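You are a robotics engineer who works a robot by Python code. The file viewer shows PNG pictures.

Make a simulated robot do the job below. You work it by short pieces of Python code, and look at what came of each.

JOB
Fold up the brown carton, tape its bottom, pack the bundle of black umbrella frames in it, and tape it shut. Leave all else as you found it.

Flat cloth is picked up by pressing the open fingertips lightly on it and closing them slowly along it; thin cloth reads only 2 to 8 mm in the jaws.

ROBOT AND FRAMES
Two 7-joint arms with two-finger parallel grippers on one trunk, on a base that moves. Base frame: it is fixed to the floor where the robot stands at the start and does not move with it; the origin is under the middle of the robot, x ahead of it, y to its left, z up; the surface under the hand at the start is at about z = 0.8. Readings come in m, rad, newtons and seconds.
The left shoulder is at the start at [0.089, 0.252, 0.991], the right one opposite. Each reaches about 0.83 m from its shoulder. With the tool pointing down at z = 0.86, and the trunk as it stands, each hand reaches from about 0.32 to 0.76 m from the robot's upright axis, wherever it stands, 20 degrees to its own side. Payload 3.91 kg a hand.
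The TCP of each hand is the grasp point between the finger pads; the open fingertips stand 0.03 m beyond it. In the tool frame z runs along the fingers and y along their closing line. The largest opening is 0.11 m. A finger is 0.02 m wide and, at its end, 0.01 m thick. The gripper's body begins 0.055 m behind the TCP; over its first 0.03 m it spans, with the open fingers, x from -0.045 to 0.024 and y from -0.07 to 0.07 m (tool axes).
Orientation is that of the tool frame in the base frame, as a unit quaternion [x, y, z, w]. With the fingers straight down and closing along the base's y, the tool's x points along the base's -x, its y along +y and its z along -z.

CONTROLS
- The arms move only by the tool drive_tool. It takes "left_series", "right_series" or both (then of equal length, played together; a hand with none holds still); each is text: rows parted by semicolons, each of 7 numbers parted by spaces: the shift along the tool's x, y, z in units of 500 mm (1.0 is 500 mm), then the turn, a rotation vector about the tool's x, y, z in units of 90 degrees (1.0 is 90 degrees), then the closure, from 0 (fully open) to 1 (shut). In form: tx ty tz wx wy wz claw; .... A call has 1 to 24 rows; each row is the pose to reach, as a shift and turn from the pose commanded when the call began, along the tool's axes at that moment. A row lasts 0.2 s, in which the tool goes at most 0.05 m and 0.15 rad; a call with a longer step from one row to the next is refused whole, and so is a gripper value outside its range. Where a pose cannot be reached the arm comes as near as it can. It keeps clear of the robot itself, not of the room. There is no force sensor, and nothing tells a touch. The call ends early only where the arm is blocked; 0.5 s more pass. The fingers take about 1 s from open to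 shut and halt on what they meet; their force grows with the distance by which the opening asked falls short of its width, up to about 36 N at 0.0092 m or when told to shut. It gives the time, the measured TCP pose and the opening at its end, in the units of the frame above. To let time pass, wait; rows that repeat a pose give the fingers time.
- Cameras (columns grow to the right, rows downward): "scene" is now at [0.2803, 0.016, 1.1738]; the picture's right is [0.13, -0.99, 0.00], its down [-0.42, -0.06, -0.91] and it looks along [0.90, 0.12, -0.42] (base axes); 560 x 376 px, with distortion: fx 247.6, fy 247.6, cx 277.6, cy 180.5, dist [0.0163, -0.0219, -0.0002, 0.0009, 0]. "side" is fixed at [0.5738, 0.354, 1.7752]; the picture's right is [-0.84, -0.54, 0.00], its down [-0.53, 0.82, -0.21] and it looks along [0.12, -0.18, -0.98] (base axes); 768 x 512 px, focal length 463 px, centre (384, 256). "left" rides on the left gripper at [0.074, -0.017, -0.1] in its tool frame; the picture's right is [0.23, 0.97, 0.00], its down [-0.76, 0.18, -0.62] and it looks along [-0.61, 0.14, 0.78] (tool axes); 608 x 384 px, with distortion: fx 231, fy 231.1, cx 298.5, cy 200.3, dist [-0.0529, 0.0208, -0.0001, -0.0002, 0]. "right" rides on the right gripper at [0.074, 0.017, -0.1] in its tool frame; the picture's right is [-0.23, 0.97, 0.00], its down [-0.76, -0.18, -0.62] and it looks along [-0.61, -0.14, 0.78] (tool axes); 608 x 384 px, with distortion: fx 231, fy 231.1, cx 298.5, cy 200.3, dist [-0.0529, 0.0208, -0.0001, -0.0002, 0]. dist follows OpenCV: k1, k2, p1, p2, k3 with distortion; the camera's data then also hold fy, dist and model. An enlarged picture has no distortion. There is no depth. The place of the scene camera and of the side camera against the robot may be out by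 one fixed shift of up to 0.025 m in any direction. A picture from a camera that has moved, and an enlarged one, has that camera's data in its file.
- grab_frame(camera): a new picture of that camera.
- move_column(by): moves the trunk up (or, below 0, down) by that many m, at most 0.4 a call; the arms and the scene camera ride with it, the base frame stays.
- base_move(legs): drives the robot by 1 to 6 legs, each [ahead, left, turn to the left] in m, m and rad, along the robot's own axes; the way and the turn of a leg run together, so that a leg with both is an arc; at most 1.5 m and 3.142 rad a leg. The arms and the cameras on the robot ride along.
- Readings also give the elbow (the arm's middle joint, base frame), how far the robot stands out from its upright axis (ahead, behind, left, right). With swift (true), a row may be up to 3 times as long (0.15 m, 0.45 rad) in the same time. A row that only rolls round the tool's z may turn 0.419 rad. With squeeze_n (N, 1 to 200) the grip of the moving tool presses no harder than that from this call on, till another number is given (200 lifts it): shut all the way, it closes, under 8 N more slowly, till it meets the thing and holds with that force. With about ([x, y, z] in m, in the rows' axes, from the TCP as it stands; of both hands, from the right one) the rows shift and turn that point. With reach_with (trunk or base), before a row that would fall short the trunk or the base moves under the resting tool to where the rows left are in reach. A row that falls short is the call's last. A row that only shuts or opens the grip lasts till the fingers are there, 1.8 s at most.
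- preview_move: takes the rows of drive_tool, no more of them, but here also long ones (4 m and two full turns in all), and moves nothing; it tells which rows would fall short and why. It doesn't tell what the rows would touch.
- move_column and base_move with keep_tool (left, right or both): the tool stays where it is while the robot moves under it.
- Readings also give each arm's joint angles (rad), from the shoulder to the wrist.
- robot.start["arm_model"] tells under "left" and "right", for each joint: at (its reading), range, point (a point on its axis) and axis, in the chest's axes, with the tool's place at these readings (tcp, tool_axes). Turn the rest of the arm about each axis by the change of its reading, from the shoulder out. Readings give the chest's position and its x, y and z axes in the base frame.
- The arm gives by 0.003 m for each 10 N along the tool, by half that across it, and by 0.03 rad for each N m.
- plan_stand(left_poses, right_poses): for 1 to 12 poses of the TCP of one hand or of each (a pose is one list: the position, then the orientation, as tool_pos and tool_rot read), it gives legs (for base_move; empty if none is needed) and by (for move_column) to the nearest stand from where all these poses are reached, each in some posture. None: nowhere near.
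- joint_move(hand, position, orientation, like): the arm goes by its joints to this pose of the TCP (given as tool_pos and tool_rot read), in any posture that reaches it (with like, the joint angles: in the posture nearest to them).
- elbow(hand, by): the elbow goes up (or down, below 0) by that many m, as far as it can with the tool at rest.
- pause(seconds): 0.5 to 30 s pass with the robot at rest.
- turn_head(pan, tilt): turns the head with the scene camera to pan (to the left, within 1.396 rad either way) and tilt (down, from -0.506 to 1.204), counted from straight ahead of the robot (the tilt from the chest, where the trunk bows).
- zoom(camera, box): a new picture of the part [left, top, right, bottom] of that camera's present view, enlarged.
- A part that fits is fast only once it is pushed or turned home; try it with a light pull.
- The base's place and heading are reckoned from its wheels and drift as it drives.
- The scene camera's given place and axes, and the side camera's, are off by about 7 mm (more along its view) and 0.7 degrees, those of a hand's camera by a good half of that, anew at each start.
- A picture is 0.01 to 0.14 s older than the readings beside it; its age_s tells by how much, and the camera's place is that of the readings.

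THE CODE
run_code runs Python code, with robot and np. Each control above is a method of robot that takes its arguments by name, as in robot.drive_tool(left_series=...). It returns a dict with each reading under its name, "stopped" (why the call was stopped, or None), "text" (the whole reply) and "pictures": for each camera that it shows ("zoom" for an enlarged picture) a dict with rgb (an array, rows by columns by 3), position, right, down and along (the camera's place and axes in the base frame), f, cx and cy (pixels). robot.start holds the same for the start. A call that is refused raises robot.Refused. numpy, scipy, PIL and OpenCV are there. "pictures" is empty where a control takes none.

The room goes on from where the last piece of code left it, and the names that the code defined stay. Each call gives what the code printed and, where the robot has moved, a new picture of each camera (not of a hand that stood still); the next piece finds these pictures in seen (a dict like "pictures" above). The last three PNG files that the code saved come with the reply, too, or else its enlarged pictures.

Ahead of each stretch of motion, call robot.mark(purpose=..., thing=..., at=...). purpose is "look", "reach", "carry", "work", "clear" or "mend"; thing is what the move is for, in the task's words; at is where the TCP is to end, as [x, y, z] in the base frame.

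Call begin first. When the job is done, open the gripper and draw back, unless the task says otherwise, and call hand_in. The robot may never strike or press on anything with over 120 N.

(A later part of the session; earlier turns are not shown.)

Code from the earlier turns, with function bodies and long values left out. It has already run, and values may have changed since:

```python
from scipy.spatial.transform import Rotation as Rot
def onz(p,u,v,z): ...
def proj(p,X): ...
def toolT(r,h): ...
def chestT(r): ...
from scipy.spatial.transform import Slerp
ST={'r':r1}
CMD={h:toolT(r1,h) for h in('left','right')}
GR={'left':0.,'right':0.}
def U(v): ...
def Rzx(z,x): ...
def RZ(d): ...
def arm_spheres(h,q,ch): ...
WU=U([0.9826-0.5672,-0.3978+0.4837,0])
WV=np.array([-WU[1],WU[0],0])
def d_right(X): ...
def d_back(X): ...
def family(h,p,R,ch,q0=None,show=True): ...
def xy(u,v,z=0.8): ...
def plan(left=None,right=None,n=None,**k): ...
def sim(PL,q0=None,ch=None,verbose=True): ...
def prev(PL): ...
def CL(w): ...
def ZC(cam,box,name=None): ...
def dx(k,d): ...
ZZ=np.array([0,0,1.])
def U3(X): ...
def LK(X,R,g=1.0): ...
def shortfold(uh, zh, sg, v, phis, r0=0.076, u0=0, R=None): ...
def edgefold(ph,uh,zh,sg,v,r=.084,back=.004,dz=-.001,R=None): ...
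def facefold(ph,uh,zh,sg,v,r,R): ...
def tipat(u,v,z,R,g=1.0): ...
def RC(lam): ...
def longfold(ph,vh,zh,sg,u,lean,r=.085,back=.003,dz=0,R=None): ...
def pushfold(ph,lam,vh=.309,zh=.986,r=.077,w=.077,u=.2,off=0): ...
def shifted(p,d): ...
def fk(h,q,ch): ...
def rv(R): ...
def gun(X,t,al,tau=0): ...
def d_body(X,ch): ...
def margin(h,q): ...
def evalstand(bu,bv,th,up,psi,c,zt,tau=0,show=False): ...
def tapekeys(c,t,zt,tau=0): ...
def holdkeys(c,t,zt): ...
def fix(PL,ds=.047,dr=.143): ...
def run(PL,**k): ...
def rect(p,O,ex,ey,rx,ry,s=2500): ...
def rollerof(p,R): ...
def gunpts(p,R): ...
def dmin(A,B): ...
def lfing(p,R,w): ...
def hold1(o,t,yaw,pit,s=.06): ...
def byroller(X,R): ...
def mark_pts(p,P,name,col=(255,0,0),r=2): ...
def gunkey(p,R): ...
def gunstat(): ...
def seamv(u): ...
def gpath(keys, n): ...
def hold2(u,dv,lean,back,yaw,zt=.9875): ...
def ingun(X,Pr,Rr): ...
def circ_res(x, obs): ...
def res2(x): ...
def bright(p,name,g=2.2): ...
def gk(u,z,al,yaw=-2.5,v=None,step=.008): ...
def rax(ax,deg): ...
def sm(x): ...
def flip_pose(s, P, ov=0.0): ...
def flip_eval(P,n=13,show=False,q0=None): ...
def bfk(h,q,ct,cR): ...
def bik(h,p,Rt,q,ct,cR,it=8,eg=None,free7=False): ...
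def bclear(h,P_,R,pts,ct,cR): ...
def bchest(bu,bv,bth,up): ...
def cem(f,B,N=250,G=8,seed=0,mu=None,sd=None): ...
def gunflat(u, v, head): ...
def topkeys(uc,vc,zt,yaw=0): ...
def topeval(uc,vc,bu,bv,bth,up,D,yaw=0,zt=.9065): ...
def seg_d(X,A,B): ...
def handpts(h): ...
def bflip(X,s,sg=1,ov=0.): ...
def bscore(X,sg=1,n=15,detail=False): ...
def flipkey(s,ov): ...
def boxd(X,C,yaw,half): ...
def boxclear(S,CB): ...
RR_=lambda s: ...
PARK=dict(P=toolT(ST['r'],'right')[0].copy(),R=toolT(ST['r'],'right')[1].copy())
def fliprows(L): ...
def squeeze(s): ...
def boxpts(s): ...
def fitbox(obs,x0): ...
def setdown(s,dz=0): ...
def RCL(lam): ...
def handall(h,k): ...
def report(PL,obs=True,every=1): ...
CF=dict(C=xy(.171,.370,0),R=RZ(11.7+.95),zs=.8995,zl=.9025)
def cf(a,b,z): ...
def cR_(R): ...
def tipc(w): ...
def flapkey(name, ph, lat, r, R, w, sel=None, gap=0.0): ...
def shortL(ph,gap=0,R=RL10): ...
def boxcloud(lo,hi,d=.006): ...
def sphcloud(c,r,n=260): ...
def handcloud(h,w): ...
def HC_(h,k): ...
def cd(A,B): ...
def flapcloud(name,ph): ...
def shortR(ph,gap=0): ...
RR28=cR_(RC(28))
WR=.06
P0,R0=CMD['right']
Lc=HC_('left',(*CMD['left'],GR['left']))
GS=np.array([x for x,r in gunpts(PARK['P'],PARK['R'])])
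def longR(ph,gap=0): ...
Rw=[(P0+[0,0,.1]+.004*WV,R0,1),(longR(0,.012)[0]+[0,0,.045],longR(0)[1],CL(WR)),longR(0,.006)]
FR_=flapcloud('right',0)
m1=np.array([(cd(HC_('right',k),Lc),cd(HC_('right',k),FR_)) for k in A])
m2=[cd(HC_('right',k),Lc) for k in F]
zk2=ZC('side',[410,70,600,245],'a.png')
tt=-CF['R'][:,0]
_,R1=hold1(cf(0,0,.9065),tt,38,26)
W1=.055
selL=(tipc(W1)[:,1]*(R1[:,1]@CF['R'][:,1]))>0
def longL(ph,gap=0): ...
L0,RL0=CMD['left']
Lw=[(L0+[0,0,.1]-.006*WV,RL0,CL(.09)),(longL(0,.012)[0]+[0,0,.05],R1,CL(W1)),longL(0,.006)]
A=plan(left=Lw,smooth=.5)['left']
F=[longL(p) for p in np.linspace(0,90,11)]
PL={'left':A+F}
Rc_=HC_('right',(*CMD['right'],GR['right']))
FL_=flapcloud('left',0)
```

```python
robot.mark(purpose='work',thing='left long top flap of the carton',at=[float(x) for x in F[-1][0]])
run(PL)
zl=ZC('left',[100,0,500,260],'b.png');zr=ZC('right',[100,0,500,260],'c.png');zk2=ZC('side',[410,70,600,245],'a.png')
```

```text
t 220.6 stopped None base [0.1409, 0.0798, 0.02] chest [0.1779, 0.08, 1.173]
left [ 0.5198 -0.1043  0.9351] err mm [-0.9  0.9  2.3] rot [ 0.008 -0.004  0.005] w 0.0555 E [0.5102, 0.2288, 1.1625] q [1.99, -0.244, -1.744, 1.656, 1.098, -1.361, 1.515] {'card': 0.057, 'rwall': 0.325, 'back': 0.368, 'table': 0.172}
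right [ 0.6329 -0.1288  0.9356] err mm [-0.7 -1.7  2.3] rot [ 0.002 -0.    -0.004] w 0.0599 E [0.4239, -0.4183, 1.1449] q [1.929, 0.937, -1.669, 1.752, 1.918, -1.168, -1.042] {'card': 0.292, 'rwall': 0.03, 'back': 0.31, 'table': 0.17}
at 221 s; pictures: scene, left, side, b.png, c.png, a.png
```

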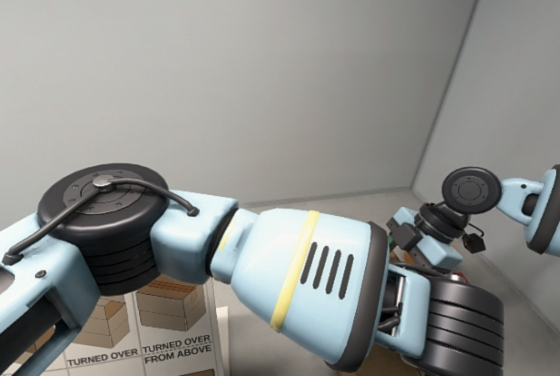

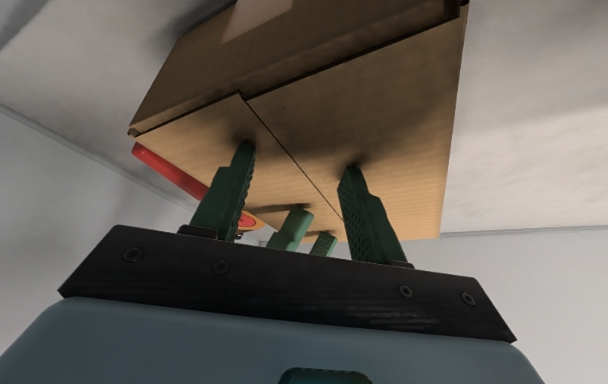

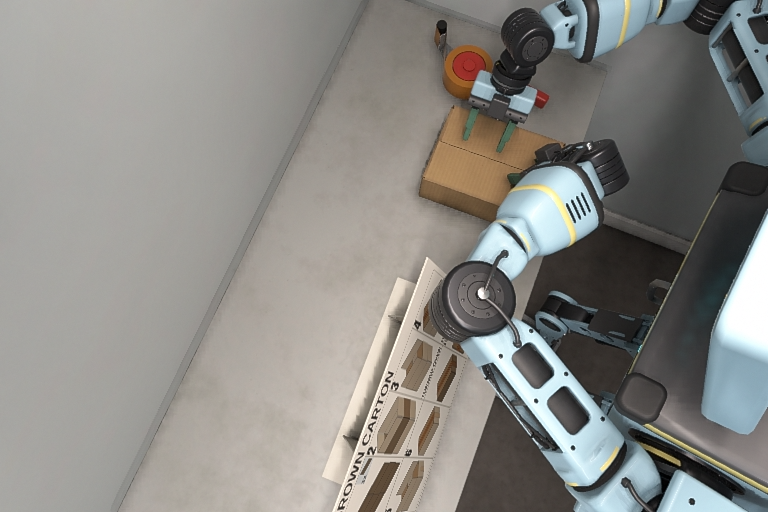

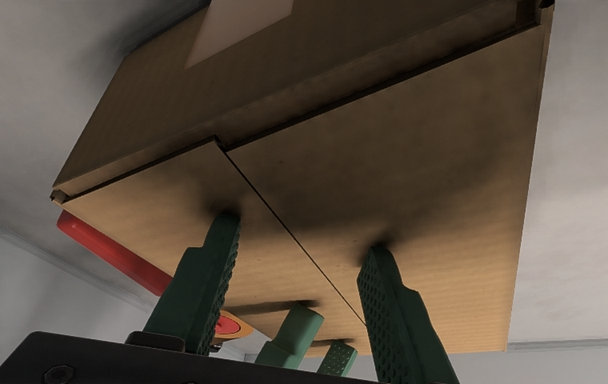

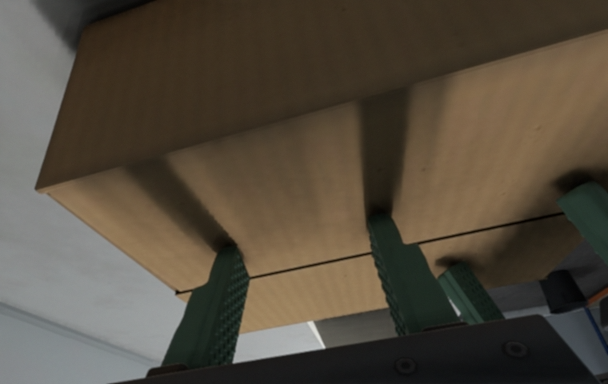

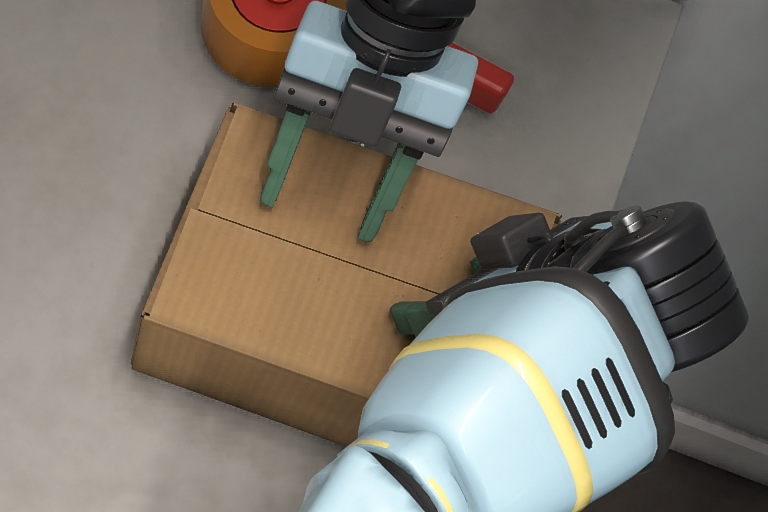

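```python
zd=ZC('side',[425,10,565,120],'a.png')
a_p=-PARK['R'][:,0];n_p=PARK['R'][:,1];Xr=PARK['P']+.195*a_p-.031*n_p+.002*WU-.001*WV
print('pred roller',U3(Xr),'pred hub',U3(Xr-.1045*a_p+.0605*n_p))
print(proj(zd,[[*Xr[:2],.8545],[*(Xr-.1045*a_p+.0605*n_p)[:2],.8577],[*(Xr-.292*a_p+.031*n_p)[:2],.845]]))
```

```text
pred roller [0.3885 0.073  0.8408] pred hub [0.2964 0.1511 0.841 ]
[[144.571   66.0573]
 [269.694  255.2352]
 [638.6938 410.7089]]
at 221 s; pictures: a.png
```

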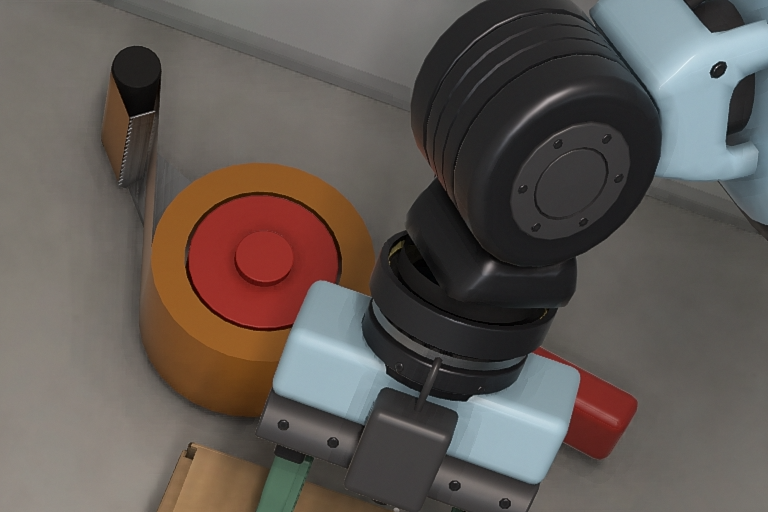

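```python
pg=PARK['P']+.011*a_p+.002*WU-.001*WV;pg[2]=.840;Rg=PARK['R'].copy();Rg=Rzx(-ZZ,U(Rg[:,0]*[1,1,0]))
P0,R0=CMD['right'];slr=Slerp([0,1],Rot.from_matrix([R0,Rg]))
Rw=[(P0+[0,0,.03]-.012*WV,slr(.05).as_matrix(),CL(.06)),(xy(.21,.2,.97),slr(.75).as_matrix(),CL(.06)),(pg+[0,0,.07],Rg,CL(.06)),(pg+[0,0,.015],Rg,CL(.055),.03),(pg,Rg,CL(.05),.012)]
PL=plan(right=Rw,smooth=.8);q=sim(PL);prev(PL);ch=chestT(ST['r'])
for k in PL['right'][::4]+[PL['right'][-1]]:
    print(U3(k[0]).round(3),[(round(f[3][2],2),round(min(d_right(x)-r for x,r in arm_spheres('right',f[0],ch)[:12])+.015,3),round(margin('right',f[0]),2)) for f in family('right',k[0],k[1],ch,show=False)])
```

```text
sim right rows 17 ikerr 0.000 {'card': (0.303, 0), 'rwall': (0.011, 7), 'back': (0.295, 13), 'table': (0.093, 16)} q [ 1.94  0.98 -1.92  1.45  1.59 -1.18  0.46] E [ 0.41 -0.43  1.15]
mutual 0.045
every row is in reach
[0.209 0.322 0.958] [(np.float64(0.96), np.float64(0.137), 0.0), (np.float64(0.96), np.float64(0.137), 0.0), (np.float64(1.04), np.float64(0.069), 0.37), (np.float64(1.15), np.float64(0.04), 0.75), (np.float64(1.25), np.float64(0.063), 0.25), (np.float64(1.29), np.float64(0.089), 0.0)]
[0.21  0.27  0.966] [(np.float64(0.98), np.float64(0.112), 0.0), (np.float64(0.98), np.float64(0.112), 0.0), (np.float64(1.05), np.float64(0.054), 0.33), (np.float64(1.16), np.float64(0.029), 0.72), (np.float64(1.26), np.float64(0.052), 0.18), (np.float64(1.29), np.float64(0.069), 0.0)]
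[0.21  0.219 0.969] [(np.float64(1.0), np.float64(0.087), 0.0), (np.float64(1.0), np.float64(0.087), 0.0), (np.float64(1.06), np.float64(0.046), 0.26), (np.float64(1.17), np.float64(0.025), 0.63), (np.float64(1.27), np.float64(0.048), 0.15), (np.float64(1.29), np.float64(0.061), 0.0)]
[0.212 0.153 0.926] [(np.float64(0.99), np.float64(0.087), 0.0), (np.float64(0.99), np.float64(0.087), 0.0), (np.float64(1.05), np.float64(0.048), 0.23), (np.float64(1.15), np.float64(0.027), 0.56), (np.float64(1.24), np.float64(0.044), 0.21), (np.float64(1.26), np.float64(0.059), 0.0)]
[0.213 0.136 0.84 ] [(np.float64(0.92), np.float64(0.102), 0.0), (np.float64(0.94), np.float64(0.093), 0.07), (np.float64(1.02), np.float64(0.064), 0.34), (np.float64(1.1), np.float64(0.037), 0.66), (np.float64(1.18), np.float64(0.047), 0.32), (np.float64(1.22), np.float64(0.066), 0.0)]
[0.213 0.136 0.84 ] [(np.float64(0.92), np.float64(0.102), 0.0), (np.float64(0.94), np.float64(0.093), 0.07), (np.float64(1.02), np.float64(0.064), 0.34), (np.float64(1.1), np.float64(0.037), 0.66), (np.float64(1.18), np.float64(0.047), 0.32), (np.float64(1.22), np.float64(0.066), 0.0)]
at 221 s; pictures: scene, side
```

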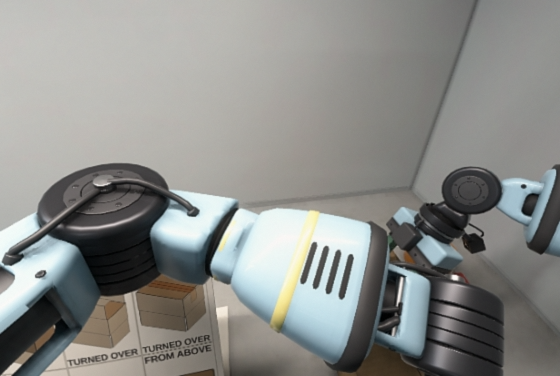

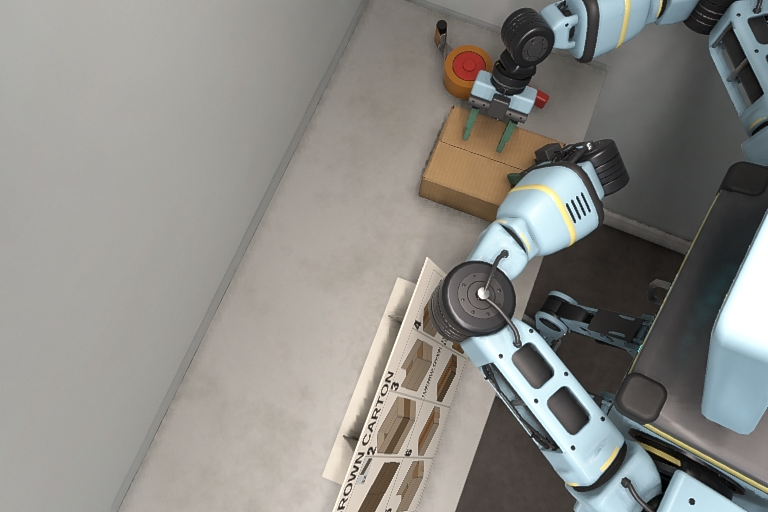

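```python
Rw=[(P0+[0,0,.03]-.012*WV+.015*WU,slr(.05).as_matrix(),CL(.06)),(xy(.262,.225,.965),slr(.65).as_matrix(),CL(.06)),(pg+[0,0,.085]+.025*WU,Rg,CL(.06)),(pg+[0,0,.03],Rg,CL(.058),.03),(pg+[0,0,.018],Rg,CL(.055),.015)]
A=plan(right=Rw,smooth=.8)['right'];p1=CMD['left'][0]-[0,0,.0025];R1=CMD['left'][1]
PL={'left':[(p1,R1,GR['left'])]*len(A),'right':A};q=sim(PL);prev(PL)
GS=gunpts(pg,Rg);GS=[(x,r) for x,r in GS if r<.015];Lc=HC_('left',(p1,R1,GR['left']))
CB=(cf(0,0,.8525),-.2,np.array([.1225,.0875,.052]))
m=np.array([(cd(HC_('right',k),Lc),cd(HC_('right',k),np.array([x for x,r in GS])),boxd(HC_('right',k),*CB).min()) for k in A]);print(m.round(3).T)
assert m[1:].min()>.008
robot.mark(purpose='reach',thing='tape dispenser',at=[float(x) for x in pg])
run(PL);zr=ZC('right',[150,60,450,260],'a.png');zd=ZC('side',[425,10,565,120],'b.png');zl=ZC('left',[100,0,500,260],'c.png')
```

```text
sim left rows 17 ikerr 0.000 {'card': (0.054, 0), 'rwall': (0.325, 0), 'back': (0.368, 0), 'table': (0.166, 0)} q [ 1.98 -0.24 -1.75  1.65  1.09 -1.34  1.51] E [0.51 0.23 1.16]
sim right rows 17 ikerr 0.000 {'card': (0.301, 0), 'rwall': (0.021, 15), 'back': (0.263, 9), 'table': (0.111, 16)} q [ 2.    0.99 -1.95  1.47  1.61 -1.21  0.47] E [ 0.41 -0.43  1.16]
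mutual 0.051
every row is in reach
[[0.064 0.074 0.083 0.093 0.104 0.112 0.119 0.128 0.137 0.147 0.157 0.161
  0.164 0.165 0.16  0.154 0.154]
 [0.145 0.133 0.119 0.107 0.096 0.088 0.082 0.08  0.078 0.073 0.066 0.059
  0.052 0.044 0.024 0.022 0.026]
 [0.02  0.026 0.025 0.027 0.031 0.032 0.033 0.035 0.037 0.04  0.051 0.067
  0.083 0.095 0.093 0.081 0.077]]
t 224.5 stopped None base [0.1409, 0.0798, 0.02] chest [0.1787, 0.0801, 1.176]
left [ 0.52   -0.1044  0.9346] err mm [-0.7  0.8  4.3] rot [-0.    -0.002  0.003] w 0.0555 E [0.5093, 0.2291, 1.1636] q [1.984, -0.243, -1.756, 1.653, 1.094, -1.342, 1.52] {'card': 0.059, 'rwall': 0.325, 'back': 0.367, 'table': 0.171}
right [ 0.6769 -0.322   0.8586] err mm [-0.7 -0.1  0.6] rot [ 0.004 -0.004  0.   ] w 0.0555 E [0.407, -0.4316, 1.1542] q [1.965, 0.993, -1.909, 1.477, 1.599, -1.213, 0.469] {'card': 0.442, 'rwall': 0.02, 'back': 0.294, 'table': 0.112}
at 224 s; pictures: scene, right, side, a.png, b.png, c.png
```

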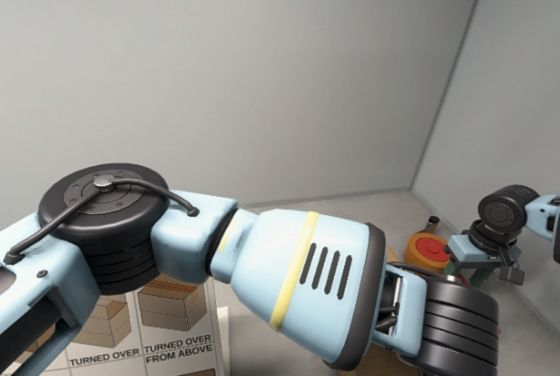

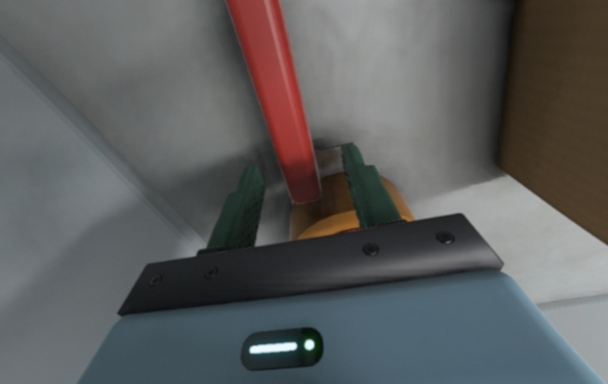

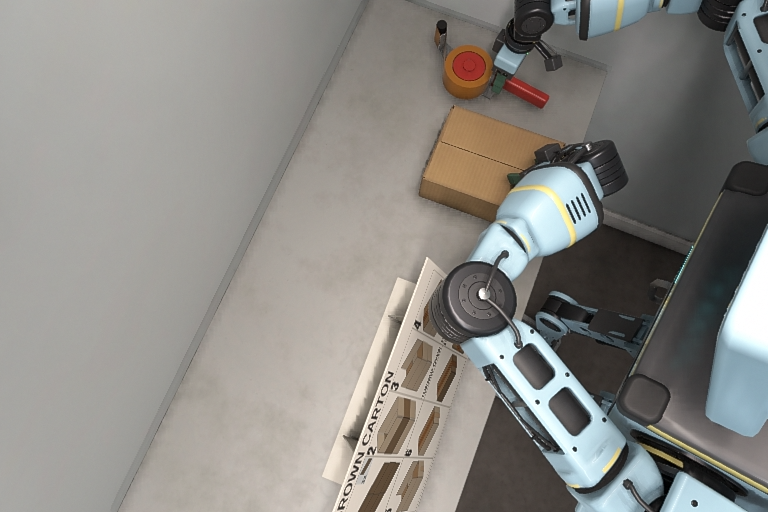

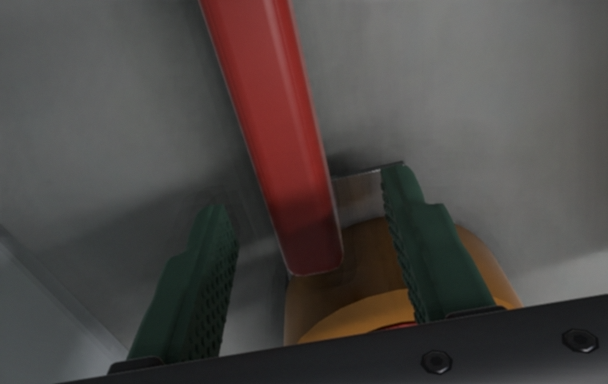

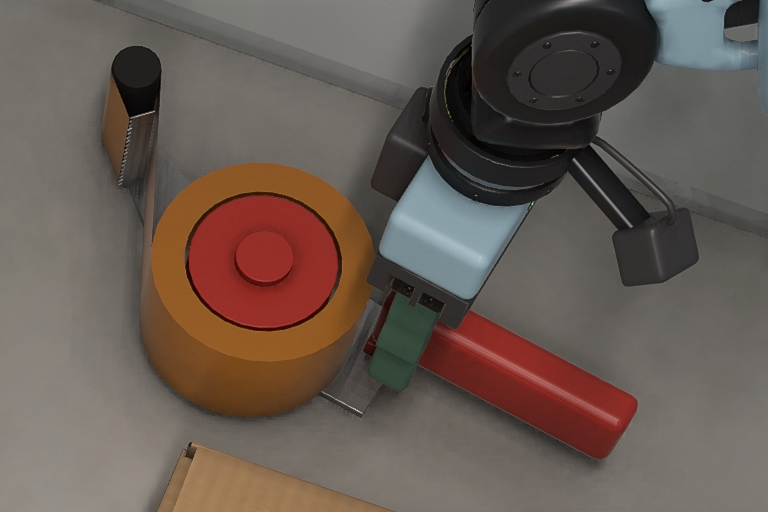

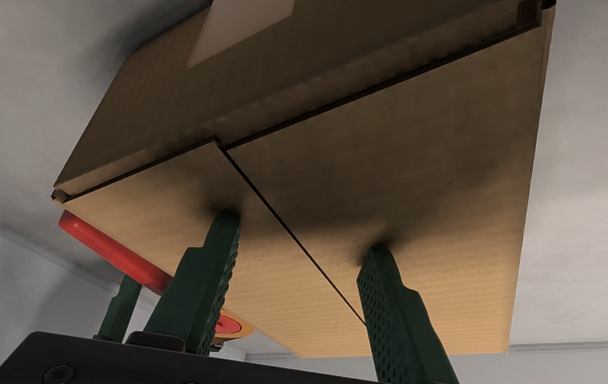

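```python
Pr,Rr=toolT(ST['r'],'right')
for nm,px,z in[('plate corner',(403,162),.804),('plate edge',(340,177),.804),('handle top far L',(291,275),.846),('handle top far R',(343,266),.846),('handle near L',(200,0),.84),('handle near R',(292,0),.84)]: print(nm,ingun(onz(zr,*px,z),Pr,Rr))
PL=plan(right=[(pg,Rg,CL(.05),.012)]);PL['right']+=[(pg,Rg,1.)]
run(PL);zd=ZC('side',[425,10,565,120],'b.png');Pr,Rr=toolT(ST['r'],'right')
print('roller',ingun(onz(zd,136,67,.8545),Pr,Rr),'hub',ingun(onz(zd,264,257,.8577),Pr,Rr))
```

```text
plate corner [0.0018 0.0408 0.0548]
plate edge [0.0025 0.0152 0.0547]
handle top far L [ 0.0149 -0.0078  0.0126]
handle top far R [0.0152 0.011  0.0127]
handle near L [-0.071  -0.0095  0.0183]
handle near R [-0.0658  0.0127  0.0184]
t 226.2 stopped None base [0.1409, 0.0799, 0.02] chest [0.1788, 0.0801, 1.1759]
left [ 0.52   -0.1045  0.9346] err mm [-0.7  0.7  4.3] rot [-0.    -0.002  0.003] w 0.0555 E [0.5093, 0.2291, 1.1636] q [1.984, -0.243, -1.754, 1.653, 1.094, -1.342, 1.52] {'card': 0.059, 'rwall': 0.324, 'back': 0.367, 'table': 0.172}
right [ 0.6774 -0.3215  0.8403] err mm [-0.2  0.4  0.3] rot [0.002 0.    0.   ] w 0.022 E [0.4118, -0.4288, 1.1464] q [1.925, 0.976, -1.908, 1.447, 1.588, -1.183, 0.459] {'card': 0.445, 'rwall': 0.023, 'back': 0.293, 'table': 0.094}
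roller [ 0.1874 -0.0287 -0.0143] hub [ 0.0815  0.0314 -0.0173]
at 226 s; pictures: scene, right, side, b.png
```

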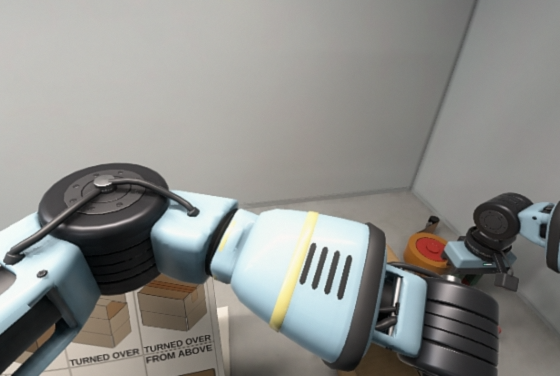

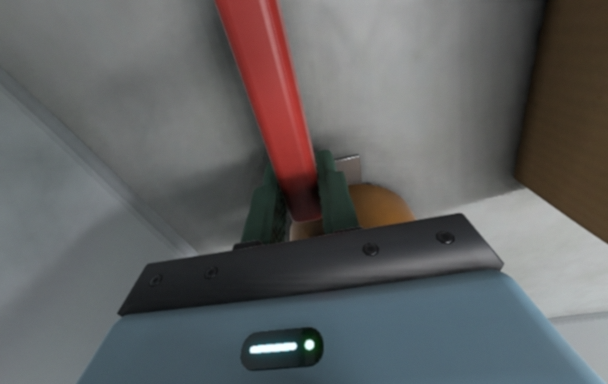

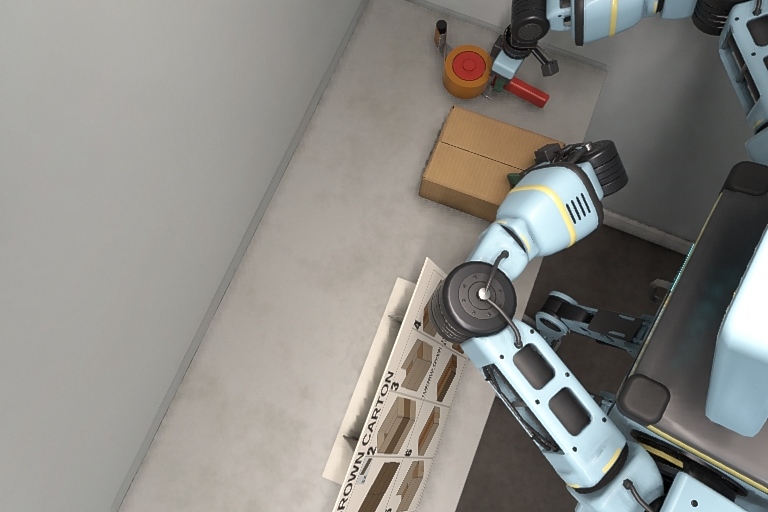

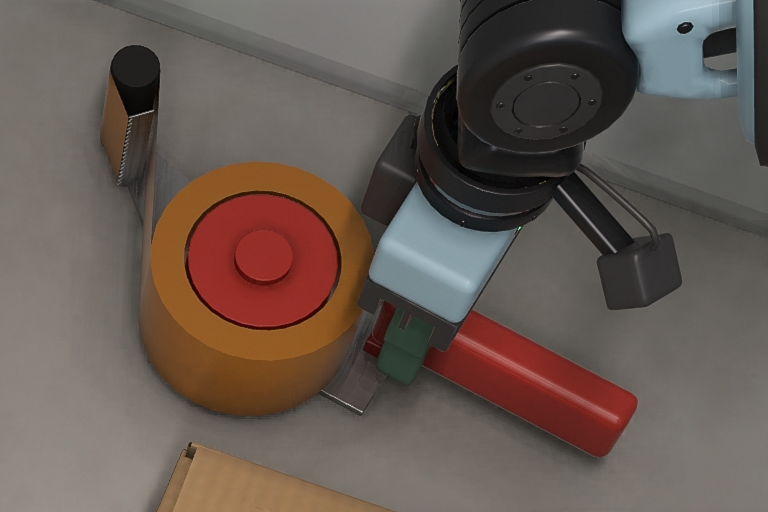

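```python
GA,GN,GB=-.1845,.031,-.012
zs=ZC('side',[405,90,540,200],'a.png');zl=ZC('left',[100,0,500,260])
zt=.904
for nm,px in[('near seam R',(216,140)),('near seam L',(224,152)),('NR',(54,197)),('FL',(508,352)),('FR',(297,358)),('seam',(366,323)),('wallB top R',(53,187)),('wallB top',(400,32))]: print('left cam',nm,U3(onz(zl,*px,zt if 'wall' not in nm else .901)))
t=-CF['R'][:,0]
K00,_=gun(xy(.335,.372,.935),t,86);K0,_=gun(xy(.322,.372,.853),t,90)
slr=Slerp([0,1],Rot.from_matrix([Rg,K00[1]]));RR_=lambda s:slr(s).as_matrix()
Rw=[(pg+[0,0,.04]+.008*WU,Rg,1,.025),(xy(.26,.175,.99),RR_(.25),1),(xy(.32,.27,1.09),RR_(.65),1),K00]
PL=plan(right=Rw,smooth=1.);q=sim(PL);prev(PL)
for k in PL['right']:
    S=gunpts(*k[:2]);G=np.array([x for x,r in S]);print(U3(k[0]).round(3),U3(rollerof(*k[:2])).round(3),'box %.3f table %.3f wall %.3f left %.3f'%(boxclear(S,CB),min(x[2]-r for x,r in S)-.801,min(d_right(x)-r for x,r in S),cd(np.concatenate([G,HC_('right',k)]),Lc)))
```

```text
left cam near seam R [0.0566 0.3711 0.904 ]
left cam near seam L [0.0614 0.3706 0.904 ]
left cam NR [0.0531 0.2852 0.904 ]
left cam FL [0.2973 0.4632 0.904 ]
left cam FR [0.2946 0.2802 0.904 ]
left cam seam [0.2178 0.3738 0.904 ]
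left cam wallB top R [0.0507 0.2866 0.901 ]
left cam wallB top [0.0509 0.4304 0.901 ]
sim right rows 17 ikerr 0.008 {'card': (0.35, 16), 'rwall': (0.022, 0), 'back': (0.164, 15), 'table': (0.117, 0)} q [ 1.79  0.52 -1.25  0.78  2.86 -1.53  1.54] E [ 0.5  -0.31  1.12]
mutual 0.056
right hand would fall short: row 11, 12, 13, 14 (row 11: joint 5, 6 at its end (1 is at the shoulder); short by 0.021 m and 0.105 rad; another posture of the arm reaches the last pose; with reach_with the robot looks for a place from which the rows are in reach)
[0.218 0.137 0.864] [0.394 0.073 0.852] box 0.078 table 0.014 wall 0.061 left 0.155
[0.225 0.141 0.89 ] [0.399 0.073 0.87 ] box 0.075 table 0.033 wall 0.060 left 0.158
[0.234 0.15  0.918] [0.402 0.074 0.883] box 0.068 table 0.046 wall 0.059 left 0.158
[0.245 0.16  0.947] [0.404 0.077 0.894] box 0.061 table 0.058 wall 0.060 left 0.152
[0.255 0.17  0.974] [0.404 0.082 0.904] box 0.064 table 0.068 wall 0.063 left 0.150
[0.265 0.183 0.997] [0.403 0.092 0.909] box 0.074 table 0.074 wall 0.071 left 0.147
[0.275 0.198 1.014] [0.4   0.107 0.91 ] box 0.084 table 0.077 wall 0.083 left 0.146
[0.284 0.214 1.031] [0.397 0.124 0.91 ] box 0.093 table 0.079 wall 0.098 left 0.155
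[0.294 0.229 1.047] [0.392 0.144 0.912] box 0.090 table 0.082 wall 0.116 left 0.169
[0.304 0.245 1.063] [0.387 0.165 0.915] box 0.085 table 0.087 wall 0.136 left 0.185
[0.314 0.26  1.079] [0.381 0.189 0.919] box 0.081 table 0.093 wall 0.158 left 0.194
[0.322 0.276 1.091] [0.374 0.215 0.921] box 0.073 table 0.097 wall 0.183 left 0.195
[0.328 0.293 1.098] [0.365 0.244 0.921] box 0.053 table 0.099 wall 0.210 left 0.198
[0.335 0.31  1.104] [0.356 0.274 0.921] box 0.043 table 0.102 wall 0.239 left 0.203
[0.341 0.326 1.11 ] [0.348 0.306 0.923] box 0.038 table 0.106 wall 0.270 left 0.205
[0.347 0.343 1.115] [0.341 0.338 0.928] box 0.035 table 0.113 wall 0.303 left 0.198
[0.353 0.36  1.121] [0.335 0.372 0.935] box 0.036 table 0.122 wall 0.336 left 0.193
at 226 s; pictures: scene, side, a.png
```

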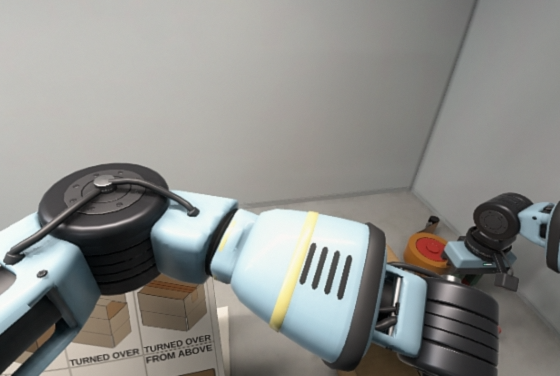

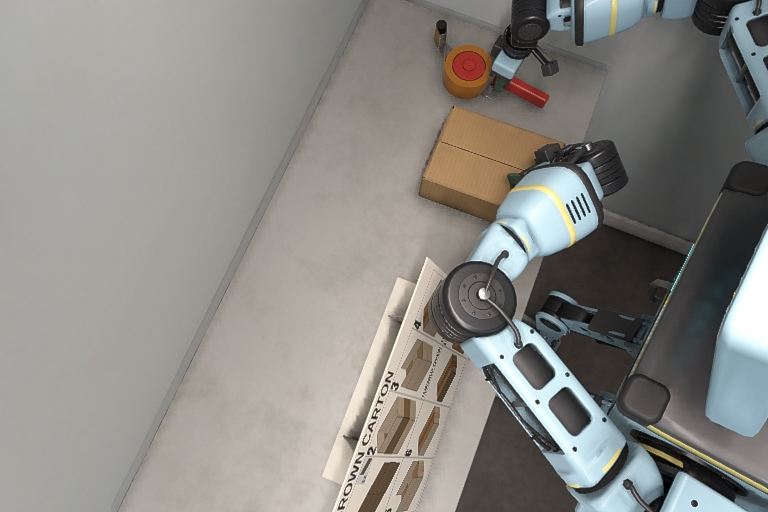

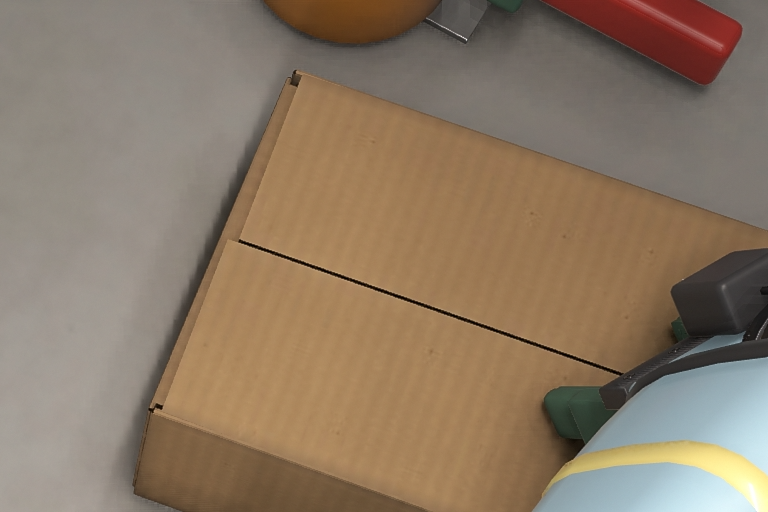

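```python
def Rtr(tau,al,yaw=0):
    T=np.radians(tau);z=-np.cos(T)*ZZ+np.sin(T)*WV;R=Rzx(z,-WU);return RZ(yaw)@R@rax([0,0,1],al)
print(np.degrees(np.linalg.norm(rv(Rtr(90,86,-.2)@K00[1].T))),np.degrees(np.linalg.norm(rv(Rtr(0,10)@Rg.T))))
Rw=[(pg+[0,0,.04]+.008*WU,Rg,1,.025),(xy(.255,.19,.97),Rtr(25,18),1),(xy(.30,.26,1.045),Rtr(55,38),1),(xy(.335,.32,1.10),Rtr(78,64),1),K00]
PL=plan(right=Rw,smooth=1.);q=sim(PL);prev(PL)
for k in PL['right']:
    S=gunpts(*k[:2]);G=np.array([x for x,r in S]);print(U3(k[0]).round(3),U3(rollerof(*k[:2])).round(3),'box %.3f table %.3f wall %.3f back %.3f left %.3f'%(boxclear(S,CB),min(x[2]-r for x,r in S)-.801,min(d_right(x)-r for x,r in S),min(d_back(x)-r for x,r in S),cd(np.concatenate([G,HC_('right',k)]),Lc)))
for nm,px,z in[('seam far R',(239,240),zt),('seam far L',(228,240),zt),('seam',(621,374),zt),('FR',(296,71),.9025),('FL',(149,409),.9025),('wallA',(288,79),.901),('wallA',(151,404),.901),('wallA',(221,240),.901)]: print(nm,U3(onz(zs,*px,z)))
```

```text
0.016560176025625158 0.19383495652963878
sim right rows 18 ikerr 0.000 {'card': (0.35, 17), 'rwall': (0.022, 0), 'back': (0.164, 17), 'table': (0.117, 0)} q [ 1.79  0.52 -1.25  0.78  2.86 -1.53  1.54] E [ 0.5  -0.31  1.12]
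mutual 0.080
every row is in reach
[0.218 0.137 0.864] [0.394 0.074 0.852] box 0.078 table 0.015 wall 0.061 back 0.185 left 0.155
[0.225 0.144 0.89 ] [0.4   0.078 0.873] box 0.071 table 0.036 wall 0.065 back 0.179 left 0.156
[0.234 0.157 0.915] [0.407 0.088 0.89 ] box 0.056 table 0.053 wall 0.072 back 0.172 left 0.154
[0.244 0.172 0.94 ] [0.413 0.1   0.905] box 0.045 table 0.069 wall 0.082 back 0.165 left 0.141
[0.253 0.188 0.964] [0.419 0.113 0.917] box 0.053 table 0.082 wall 0.092 back 0.159 left 0.135
[0.263 0.202 0.983] [0.423 0.126 0.922] box 0.065 table 0.088 wall 0.102 back 0.155 left 0.133
[0.272 0.217 0.999] [0.425 0.139 0.922] box 0.071 table 0.090 wall 0.113 back 0.153 left 0.123
[0.282 0.231 1.014] [0.426 0.154 0.923] box 0.070 table 0.092 wall 0.126 back 0.152 left 0.124
[0.291 0.246 1.03 ] [0.426 0.172 0.923] box 0.073 table 0.095 wall 0.142 back 0.152 left 0.133
[0.3   0.26  1.044] [0.425 0.19  0.923] box 0.080 table 0.096 wall 0.159 back 0.154 left 0.146
[0.308 0.273 1.057] [0.42 0.21 0.92] box 0.083 table 0.095 wall 0.177 back 0.150 left 0.160
[0.315 0.286 1.069] [0.412 0.231 0.918] box 0.090 table 0.095 wall 0.197 back 0.146 left 0.177
[0.323 0.299 1.081] [0.403 0.254 0.918] box 0.093 table 0.096 wall 0.219 back 0.142 left 0.192
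[0.33  0.312 1.092] [0.394 0.278 0.919] box 0.084 table 0.100 wall 0.243 back 0.139 left 0.199
[0.337 0.324 1.102] [0.382 0.302 0.921] box 0.072 table 0.103 wall 0.267 back 0.139 left 0.207
[0.342 0.336 1.109] [0.367 0.325 0.923] box 0.058 table 0.107 wall 0.290 back 0.142 left 0.205
[0.348 0.348 1.115] [0.351 0.348 0.928] box 0.045 table 0.113 wall 0.313 back 0.144 left 0.201
[0.353 0.36  1.121] [0.335 0.372 0.935] box 0.036 table 0.122 wall 0.336 back 0.147 left 0.193
seam far R [0.2889 0.372  0.904 ]
seam far L [0.2934 0.3738 0.904 ]
seam [0.1153 0.3694 0.904 ]
FR [0.2939 0.2855 0.9025]
FL [0.2974 0.4591 0.9025]
wallA [0.296  0.2896 0.901 ]
wallA [0.2975 0.4561 0.901 ]
wallA [0.2964 0.3734 0.901 ]
at 226 s; pictures: scene, side
```

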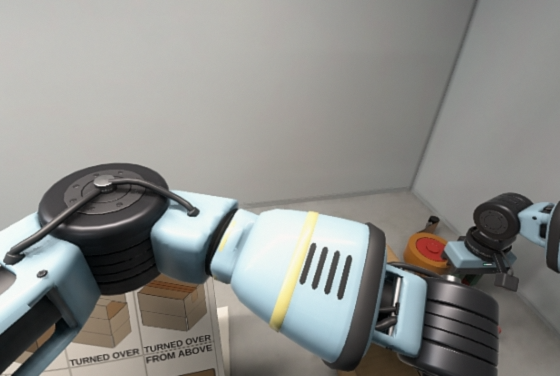

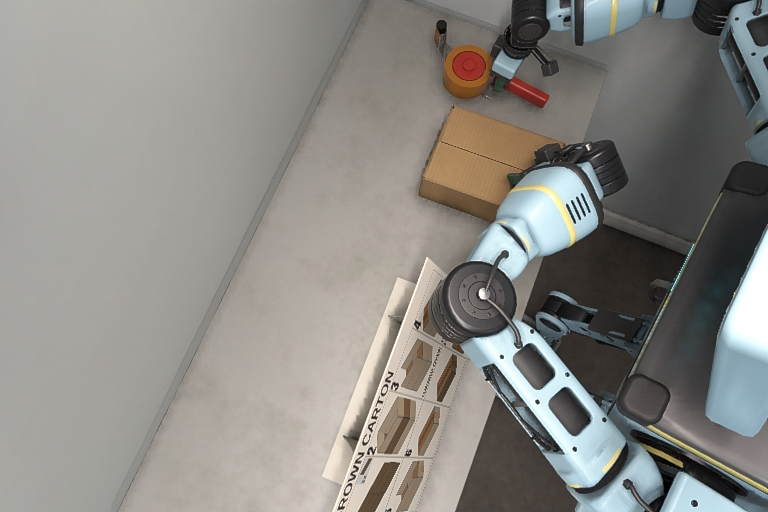

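```python
def seamv(u): return .373-(.291-u)*.015
K0=gk(.325,.853,90,-.3)[:3]
Rw=[(pg+[0,0,.04]+.008*WU,Rg,1,.025),(xy(.255,.19,.97),Rtr(25,18),1),(xy(.30,.26,1.03),Rtr(55,38),1),(xy(.338,.32,1.06),Rtr(78,66),1),gk(.335,.865,88,-.3)[:3],(*K0,.012)]
PL=plan(right=Rw,smooth=1.);q=sim(PL);prev(PL)
m=np.array([(boxclear(gunpts(*k[:2]),CB),min(x[2]-r for x,r in gunpts(*k[:2]))-.801) for k in PL['right']]);print(m.round(3).T);assert m[1:].min()>.01
robot.mark(purpose='carry',thing='tape dispenser (to the far end wall of the carton)',at=[float(x) for x in K0[0]])
run(PL);Pr,Rr=gunstat();zs2=ZC('side',[395,105,470,165]);mark_pts(zs2,gunkey(Pr,Rr),'a.png')
zl=ZC('left',[220,170,440,290]);a_p=-Rr[:,0];Xr=rollerof(Pr,Rr)
mark_pts(zl,[Xr+(-.1045+.054*np.cos(an))*a_p+(.0605+.054*np.sin(an))*Rr[:,1]+bb*Rr[:,2] for an in np.radians(np.arange(0,360,15)) for bb in(-.024,.024)],'b.png')
```

```text
sim right rows 20 ikerr 0.000 {'card': (0.348, 19), 'rwall': (0.022, 0), 'back': (0.161, 17), 'table': (0.116, 0)} q [ 1.69  0.43 -1.29  0.61  2.86 -1.6   1.44] E [ 0.51 -0.28  1.09]
mutual 0.062
every row is in reach
[[0.078 0.072 0.058 0.045 0.051 0.061 0.066 0.064 0.063 0.065 0.068 0.068
  0.071 0.074 0.075 0.065 0.051 0.037 0.025 0.015]
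 [0.014 0.035 0.051 0.067 0.08  0.085 0.085 0.083 0.083 0.081 0.077 0.07
  0.065 0.062 0.061 0.057 0.053 0.051 0.048 0.04 ]]
t 230.7 stopped None base [0.1409, 0.0798, 0.02] chest [0.178, 0.0809, 1.174]
left [ 0.5219 -0.1059  0.9365] err mm [ 1.2 -0.7  6.2] rot [ 0.001 -0.     0.001] w 0.0555 E [0.5099, 0.2268, 1.1614] q [1.991, -0.243, -1.751, 1.656, 1.098, -1.347, 1.518] {'card': 0.058, 'rwall': 0.326, 'back': 0.368, 'table': 0.171}
right [ 0.7704 -0.0717  1.0379] err mm [-1.6  0.6  0.4] rot [ 0.    -0.002 -0.002] w 0.022 E [0.5012, -0.2733, 1.0622] q [1.593, 0.391, -0.894, 0.623, 2.517, -1.644, 1.55] {'card': 0.347, 'rwall': 0.116, 'back': 0.164, 'table': 0.155}
roller meas [0.3239 0.3745 0.8533] cmd [0.325  0.3735 0.853 ] rot err tool [-0.0023 -0.0002 -0.002 ]
at 231 s; pictures: scene, right, side, a.png, b.png
```

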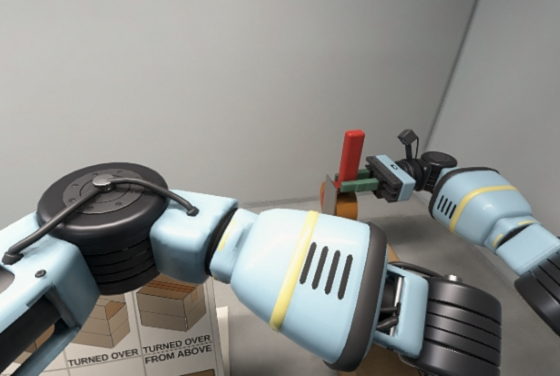

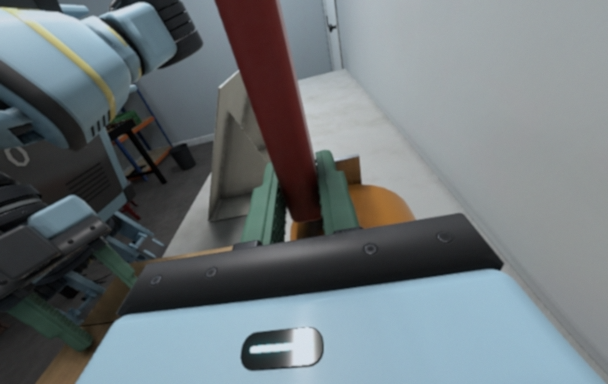

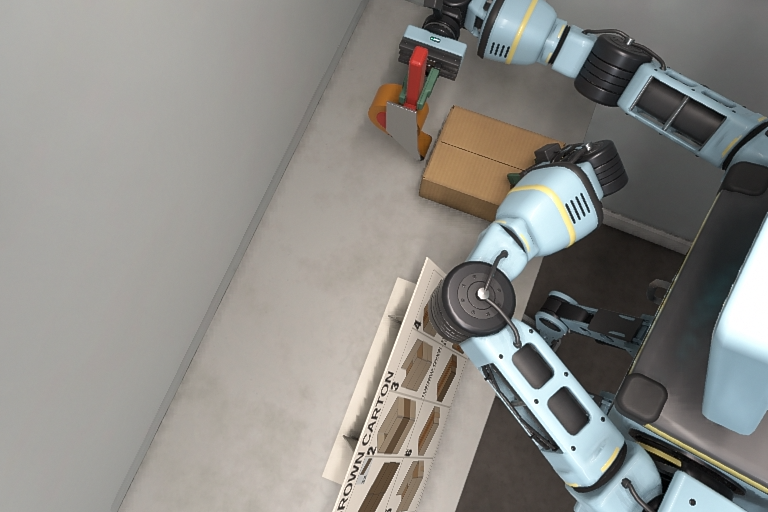

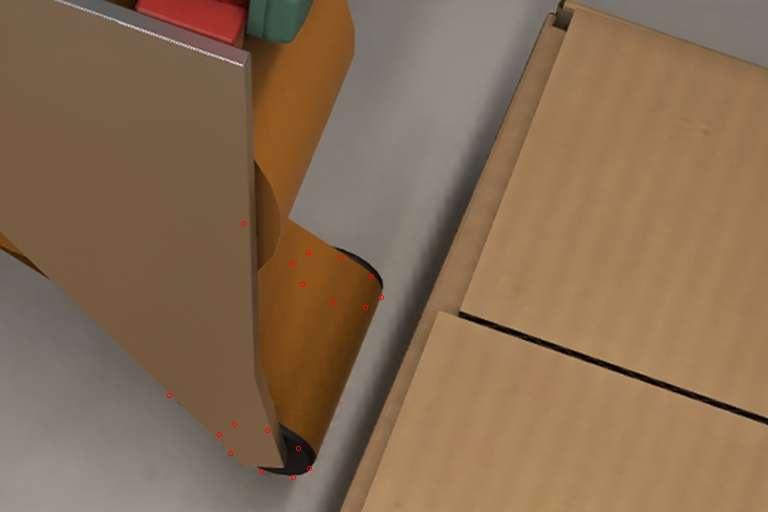

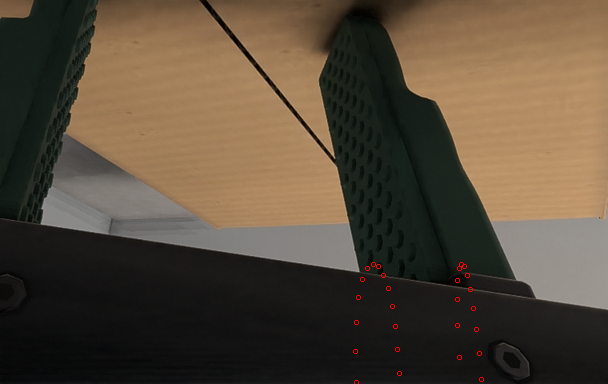

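```python
uA=.2968;zT=.904
keys=[(.325,.853,90,-.3),(uA+.0072,.8515,90,-.3),(uA+.0072,.8515,90,-.3),(uA+.0072,zT-.0025,89,-.3),(uA+.0034,zT+.0055,87,-.2),(uA-.0041,zT+.0095,84,.2),(uA-.0141,zT+.0103,80,.8),(uA-.045,zT+.0103,72,.9)]
A=gpath(keys,[3,1,5,1,1,1,3]);p1=p1-[0,0,.001]
PL={'left':[(p1,R1,GR['left'])]*len(A),'right':A};sim(PL);prev(PL)
robot.mark(purpose='work',thing='tape on the top of the carton',at=[float(x) for x in A[-1][0]])
run(PL);Pr,Rr=gunstat();zs2=ZC('side',[410,85,520,180],'a.png');ZC('left',[240,150,460,290],'b.png');
```

```text
sim left rows 15 ikerr 0.000 {'card': (0.055, 0), 'rwall': (0.325, 0), 'back': (0.368, 0), 'table': (0.165, 0)} q [ 1.98 -0.24 -1.76  1.65  1.09 -1.34  1.52] E [0.51 0.23 1.16]
sim right rows 15 ikerr 0.000 {'card': (0.341, 11), 'rwall': (0.056, 14), 'back': (0.17, 0), 'table': (0.152, 2)} q [ 1.31  0.82 -0.72  1.53  2.6  -1.33  1.53] E [ 0.41 -0.4   1.03]
mutual 0.060
every row is in reach
t 234.2 stopped None base [0.1409, 0.0798, 0.02] chest [0.1771, 0.0809, 1.1752]
left [ 0.5218 -0.106   0.9364] err mm [ 1.1 -0.8  7.1] rot [ 0.001 -0.002 -0.001] w 0.0555 E [0.5106, 0.2304, 1.1615] q [1.986, -0.243, -1.754, 1.655, 1.094, -1.344, 1.518] {'card': 0.059, 'rwall': 0.326, 'back': 0.369, 'table': 0.171}
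right [ 0.6418 -0.0999  1.1018] err mm [-1.8  0.4  2.5] rot [ 0.004 -0.    -0.002] w 0.022 E [0.4065, -0.3881, 1.0156] q [1.243, 0.768, -0.604, 1.536, 2.522, -1.367, 1.592] {'card': 0.342, 'rwall': 0.066, 'back': 0.289, 'table': 0.165}
roller meas [0.2504 0.3738 0.9168] cmd [0.2518 0.3724 0.9143] rot err tool [-0.0031  0.0031 -0.0014]
at 234 s; pictures: scene, right, side, a.png, b.png
```

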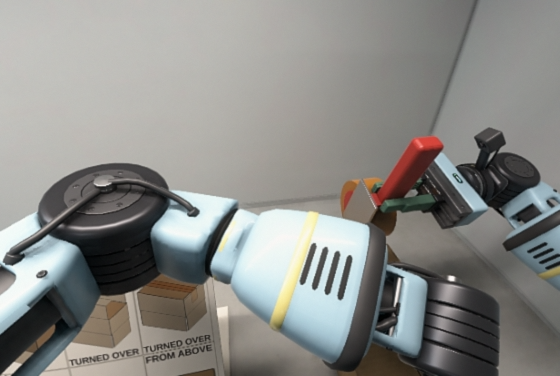

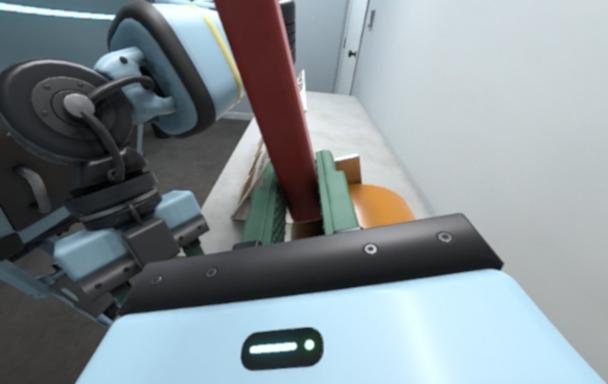

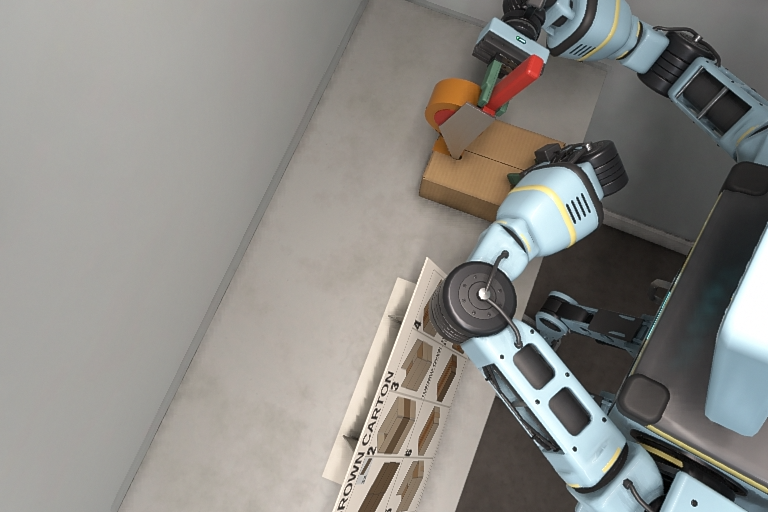

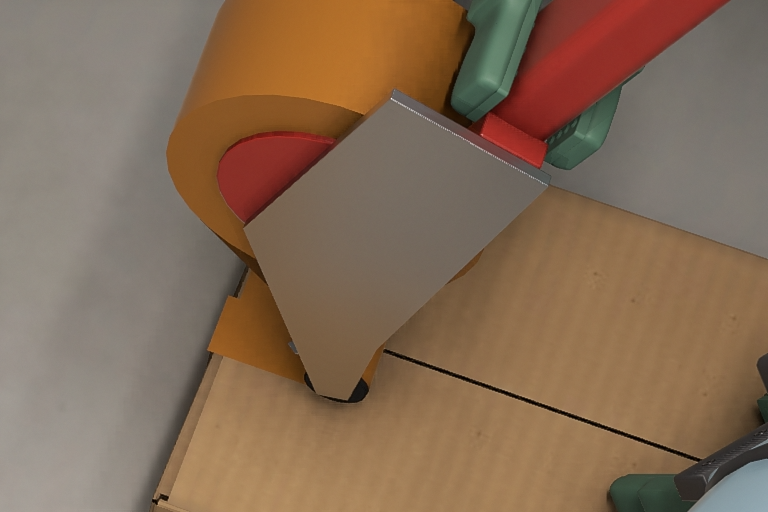

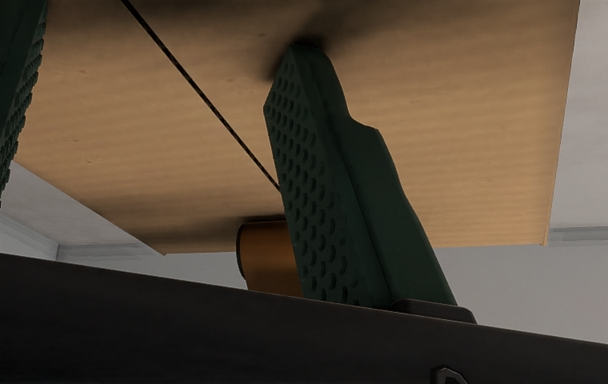

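```python
ZC('side',[425,120,460,165],'a.png')
uB=.052
def hold2c(a,dv,lean,zt):
    ey=CF['R'][:,1];z=U(-np.tan(np.radians(lean))*ey-ZZ);R=Rzx(z,ey);return cf(a,dv,zt)-.03*z,R
p2,R2=hold2c(-.02,.066,28,.9055)
rest=[(.212,.9145,72,.9),(.14,.9145,57,.9),(.085,.9135,44,.5),(.052,.917,37,0),(.04,.90,34,0),(.046,.84,34,0),(.046,.84,57,0)]
RR=gpath(rest,[2,2,1,1,2,3]);k0=gk(*rest[0])[:3]
for D,dv in((.13,.015),(.15,.015)):
    s=D*WU-dv*WV
    L=[dx((p1,R1,CL(.055)),s*.5),dx((p1,R1,CL(.055)),s),dx((p1+[0,0,.02],R1,CL(.055)),s)]+[dx((p2,R2,1),s)]*(len(RR)-1)
    Rr_=[dx(k0,s*.5),dx(k0,s)]+[dx(k,s) for k in RR]
    PLx={'left':L,'right':Rr_};print('D',D);prev(PLx);ch=chestT(ST['r']);ch2=(ch[0]-s,ch[1])
    sim({'left':[dx(k,-s) for k in L[1:]],'right':[dx(k,-s) for k in Rr_[1:]]},ch=ch2)
    print('handle',min(d_body(x,ch)-r for k in Rr_ for x,r in gunpts(*k[:2])))
```

```text
D 0.13
every row is in reach
sim left rows 12 ikerr 0.000 {'card': (0.042, 2), 'rwall': (0.325, 0), 'back': (0.363, 2), 'table': (0.164, 2)} q [ 1.89  0.11 -1.64  1.29  1.62 -0.99 -0.24] E [0.39 0.33 1.13]
sim right rows 12 ikerr 0.000 {'card': (0.342, 0), 'rwall': (0.036, 5), 'back': (0.328, 0), 'table': (0.117, 8)} q [ 0.69  1.01 -0.39  1.87  2.58 -1.3   1.1 ] E [ 0.15 -0.46  1.  ]
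mutual 0.029
handle 0.10271260253056691
D 0.15
every row is in reach
sim left rows 12 ikerr 0.000 {'card': (0.047, 2), 'rwall': (0.325, 0), 'back': (0.363, 2), 'table': (0.164, 2)} q [ 1.88  0.09 -1.62  1.19  1.64 -1.01 -0.32] E [0.37 0.32 1.13]
sim right rows 12 ikerr 0.000 {'card': (0.342, 0), 'rwall': (0.041, 5), 'back': (0.327, 0), 'table': (0.117, 8)} q [ 0.77  0.96 -0.43  1.81  2.56 -1.32  1.12] E [ 0.15 -0.45  0.99]
mutual 0.029
handle 0.11363014679066775
at 234 s; pictures: scene, side, a.png
```

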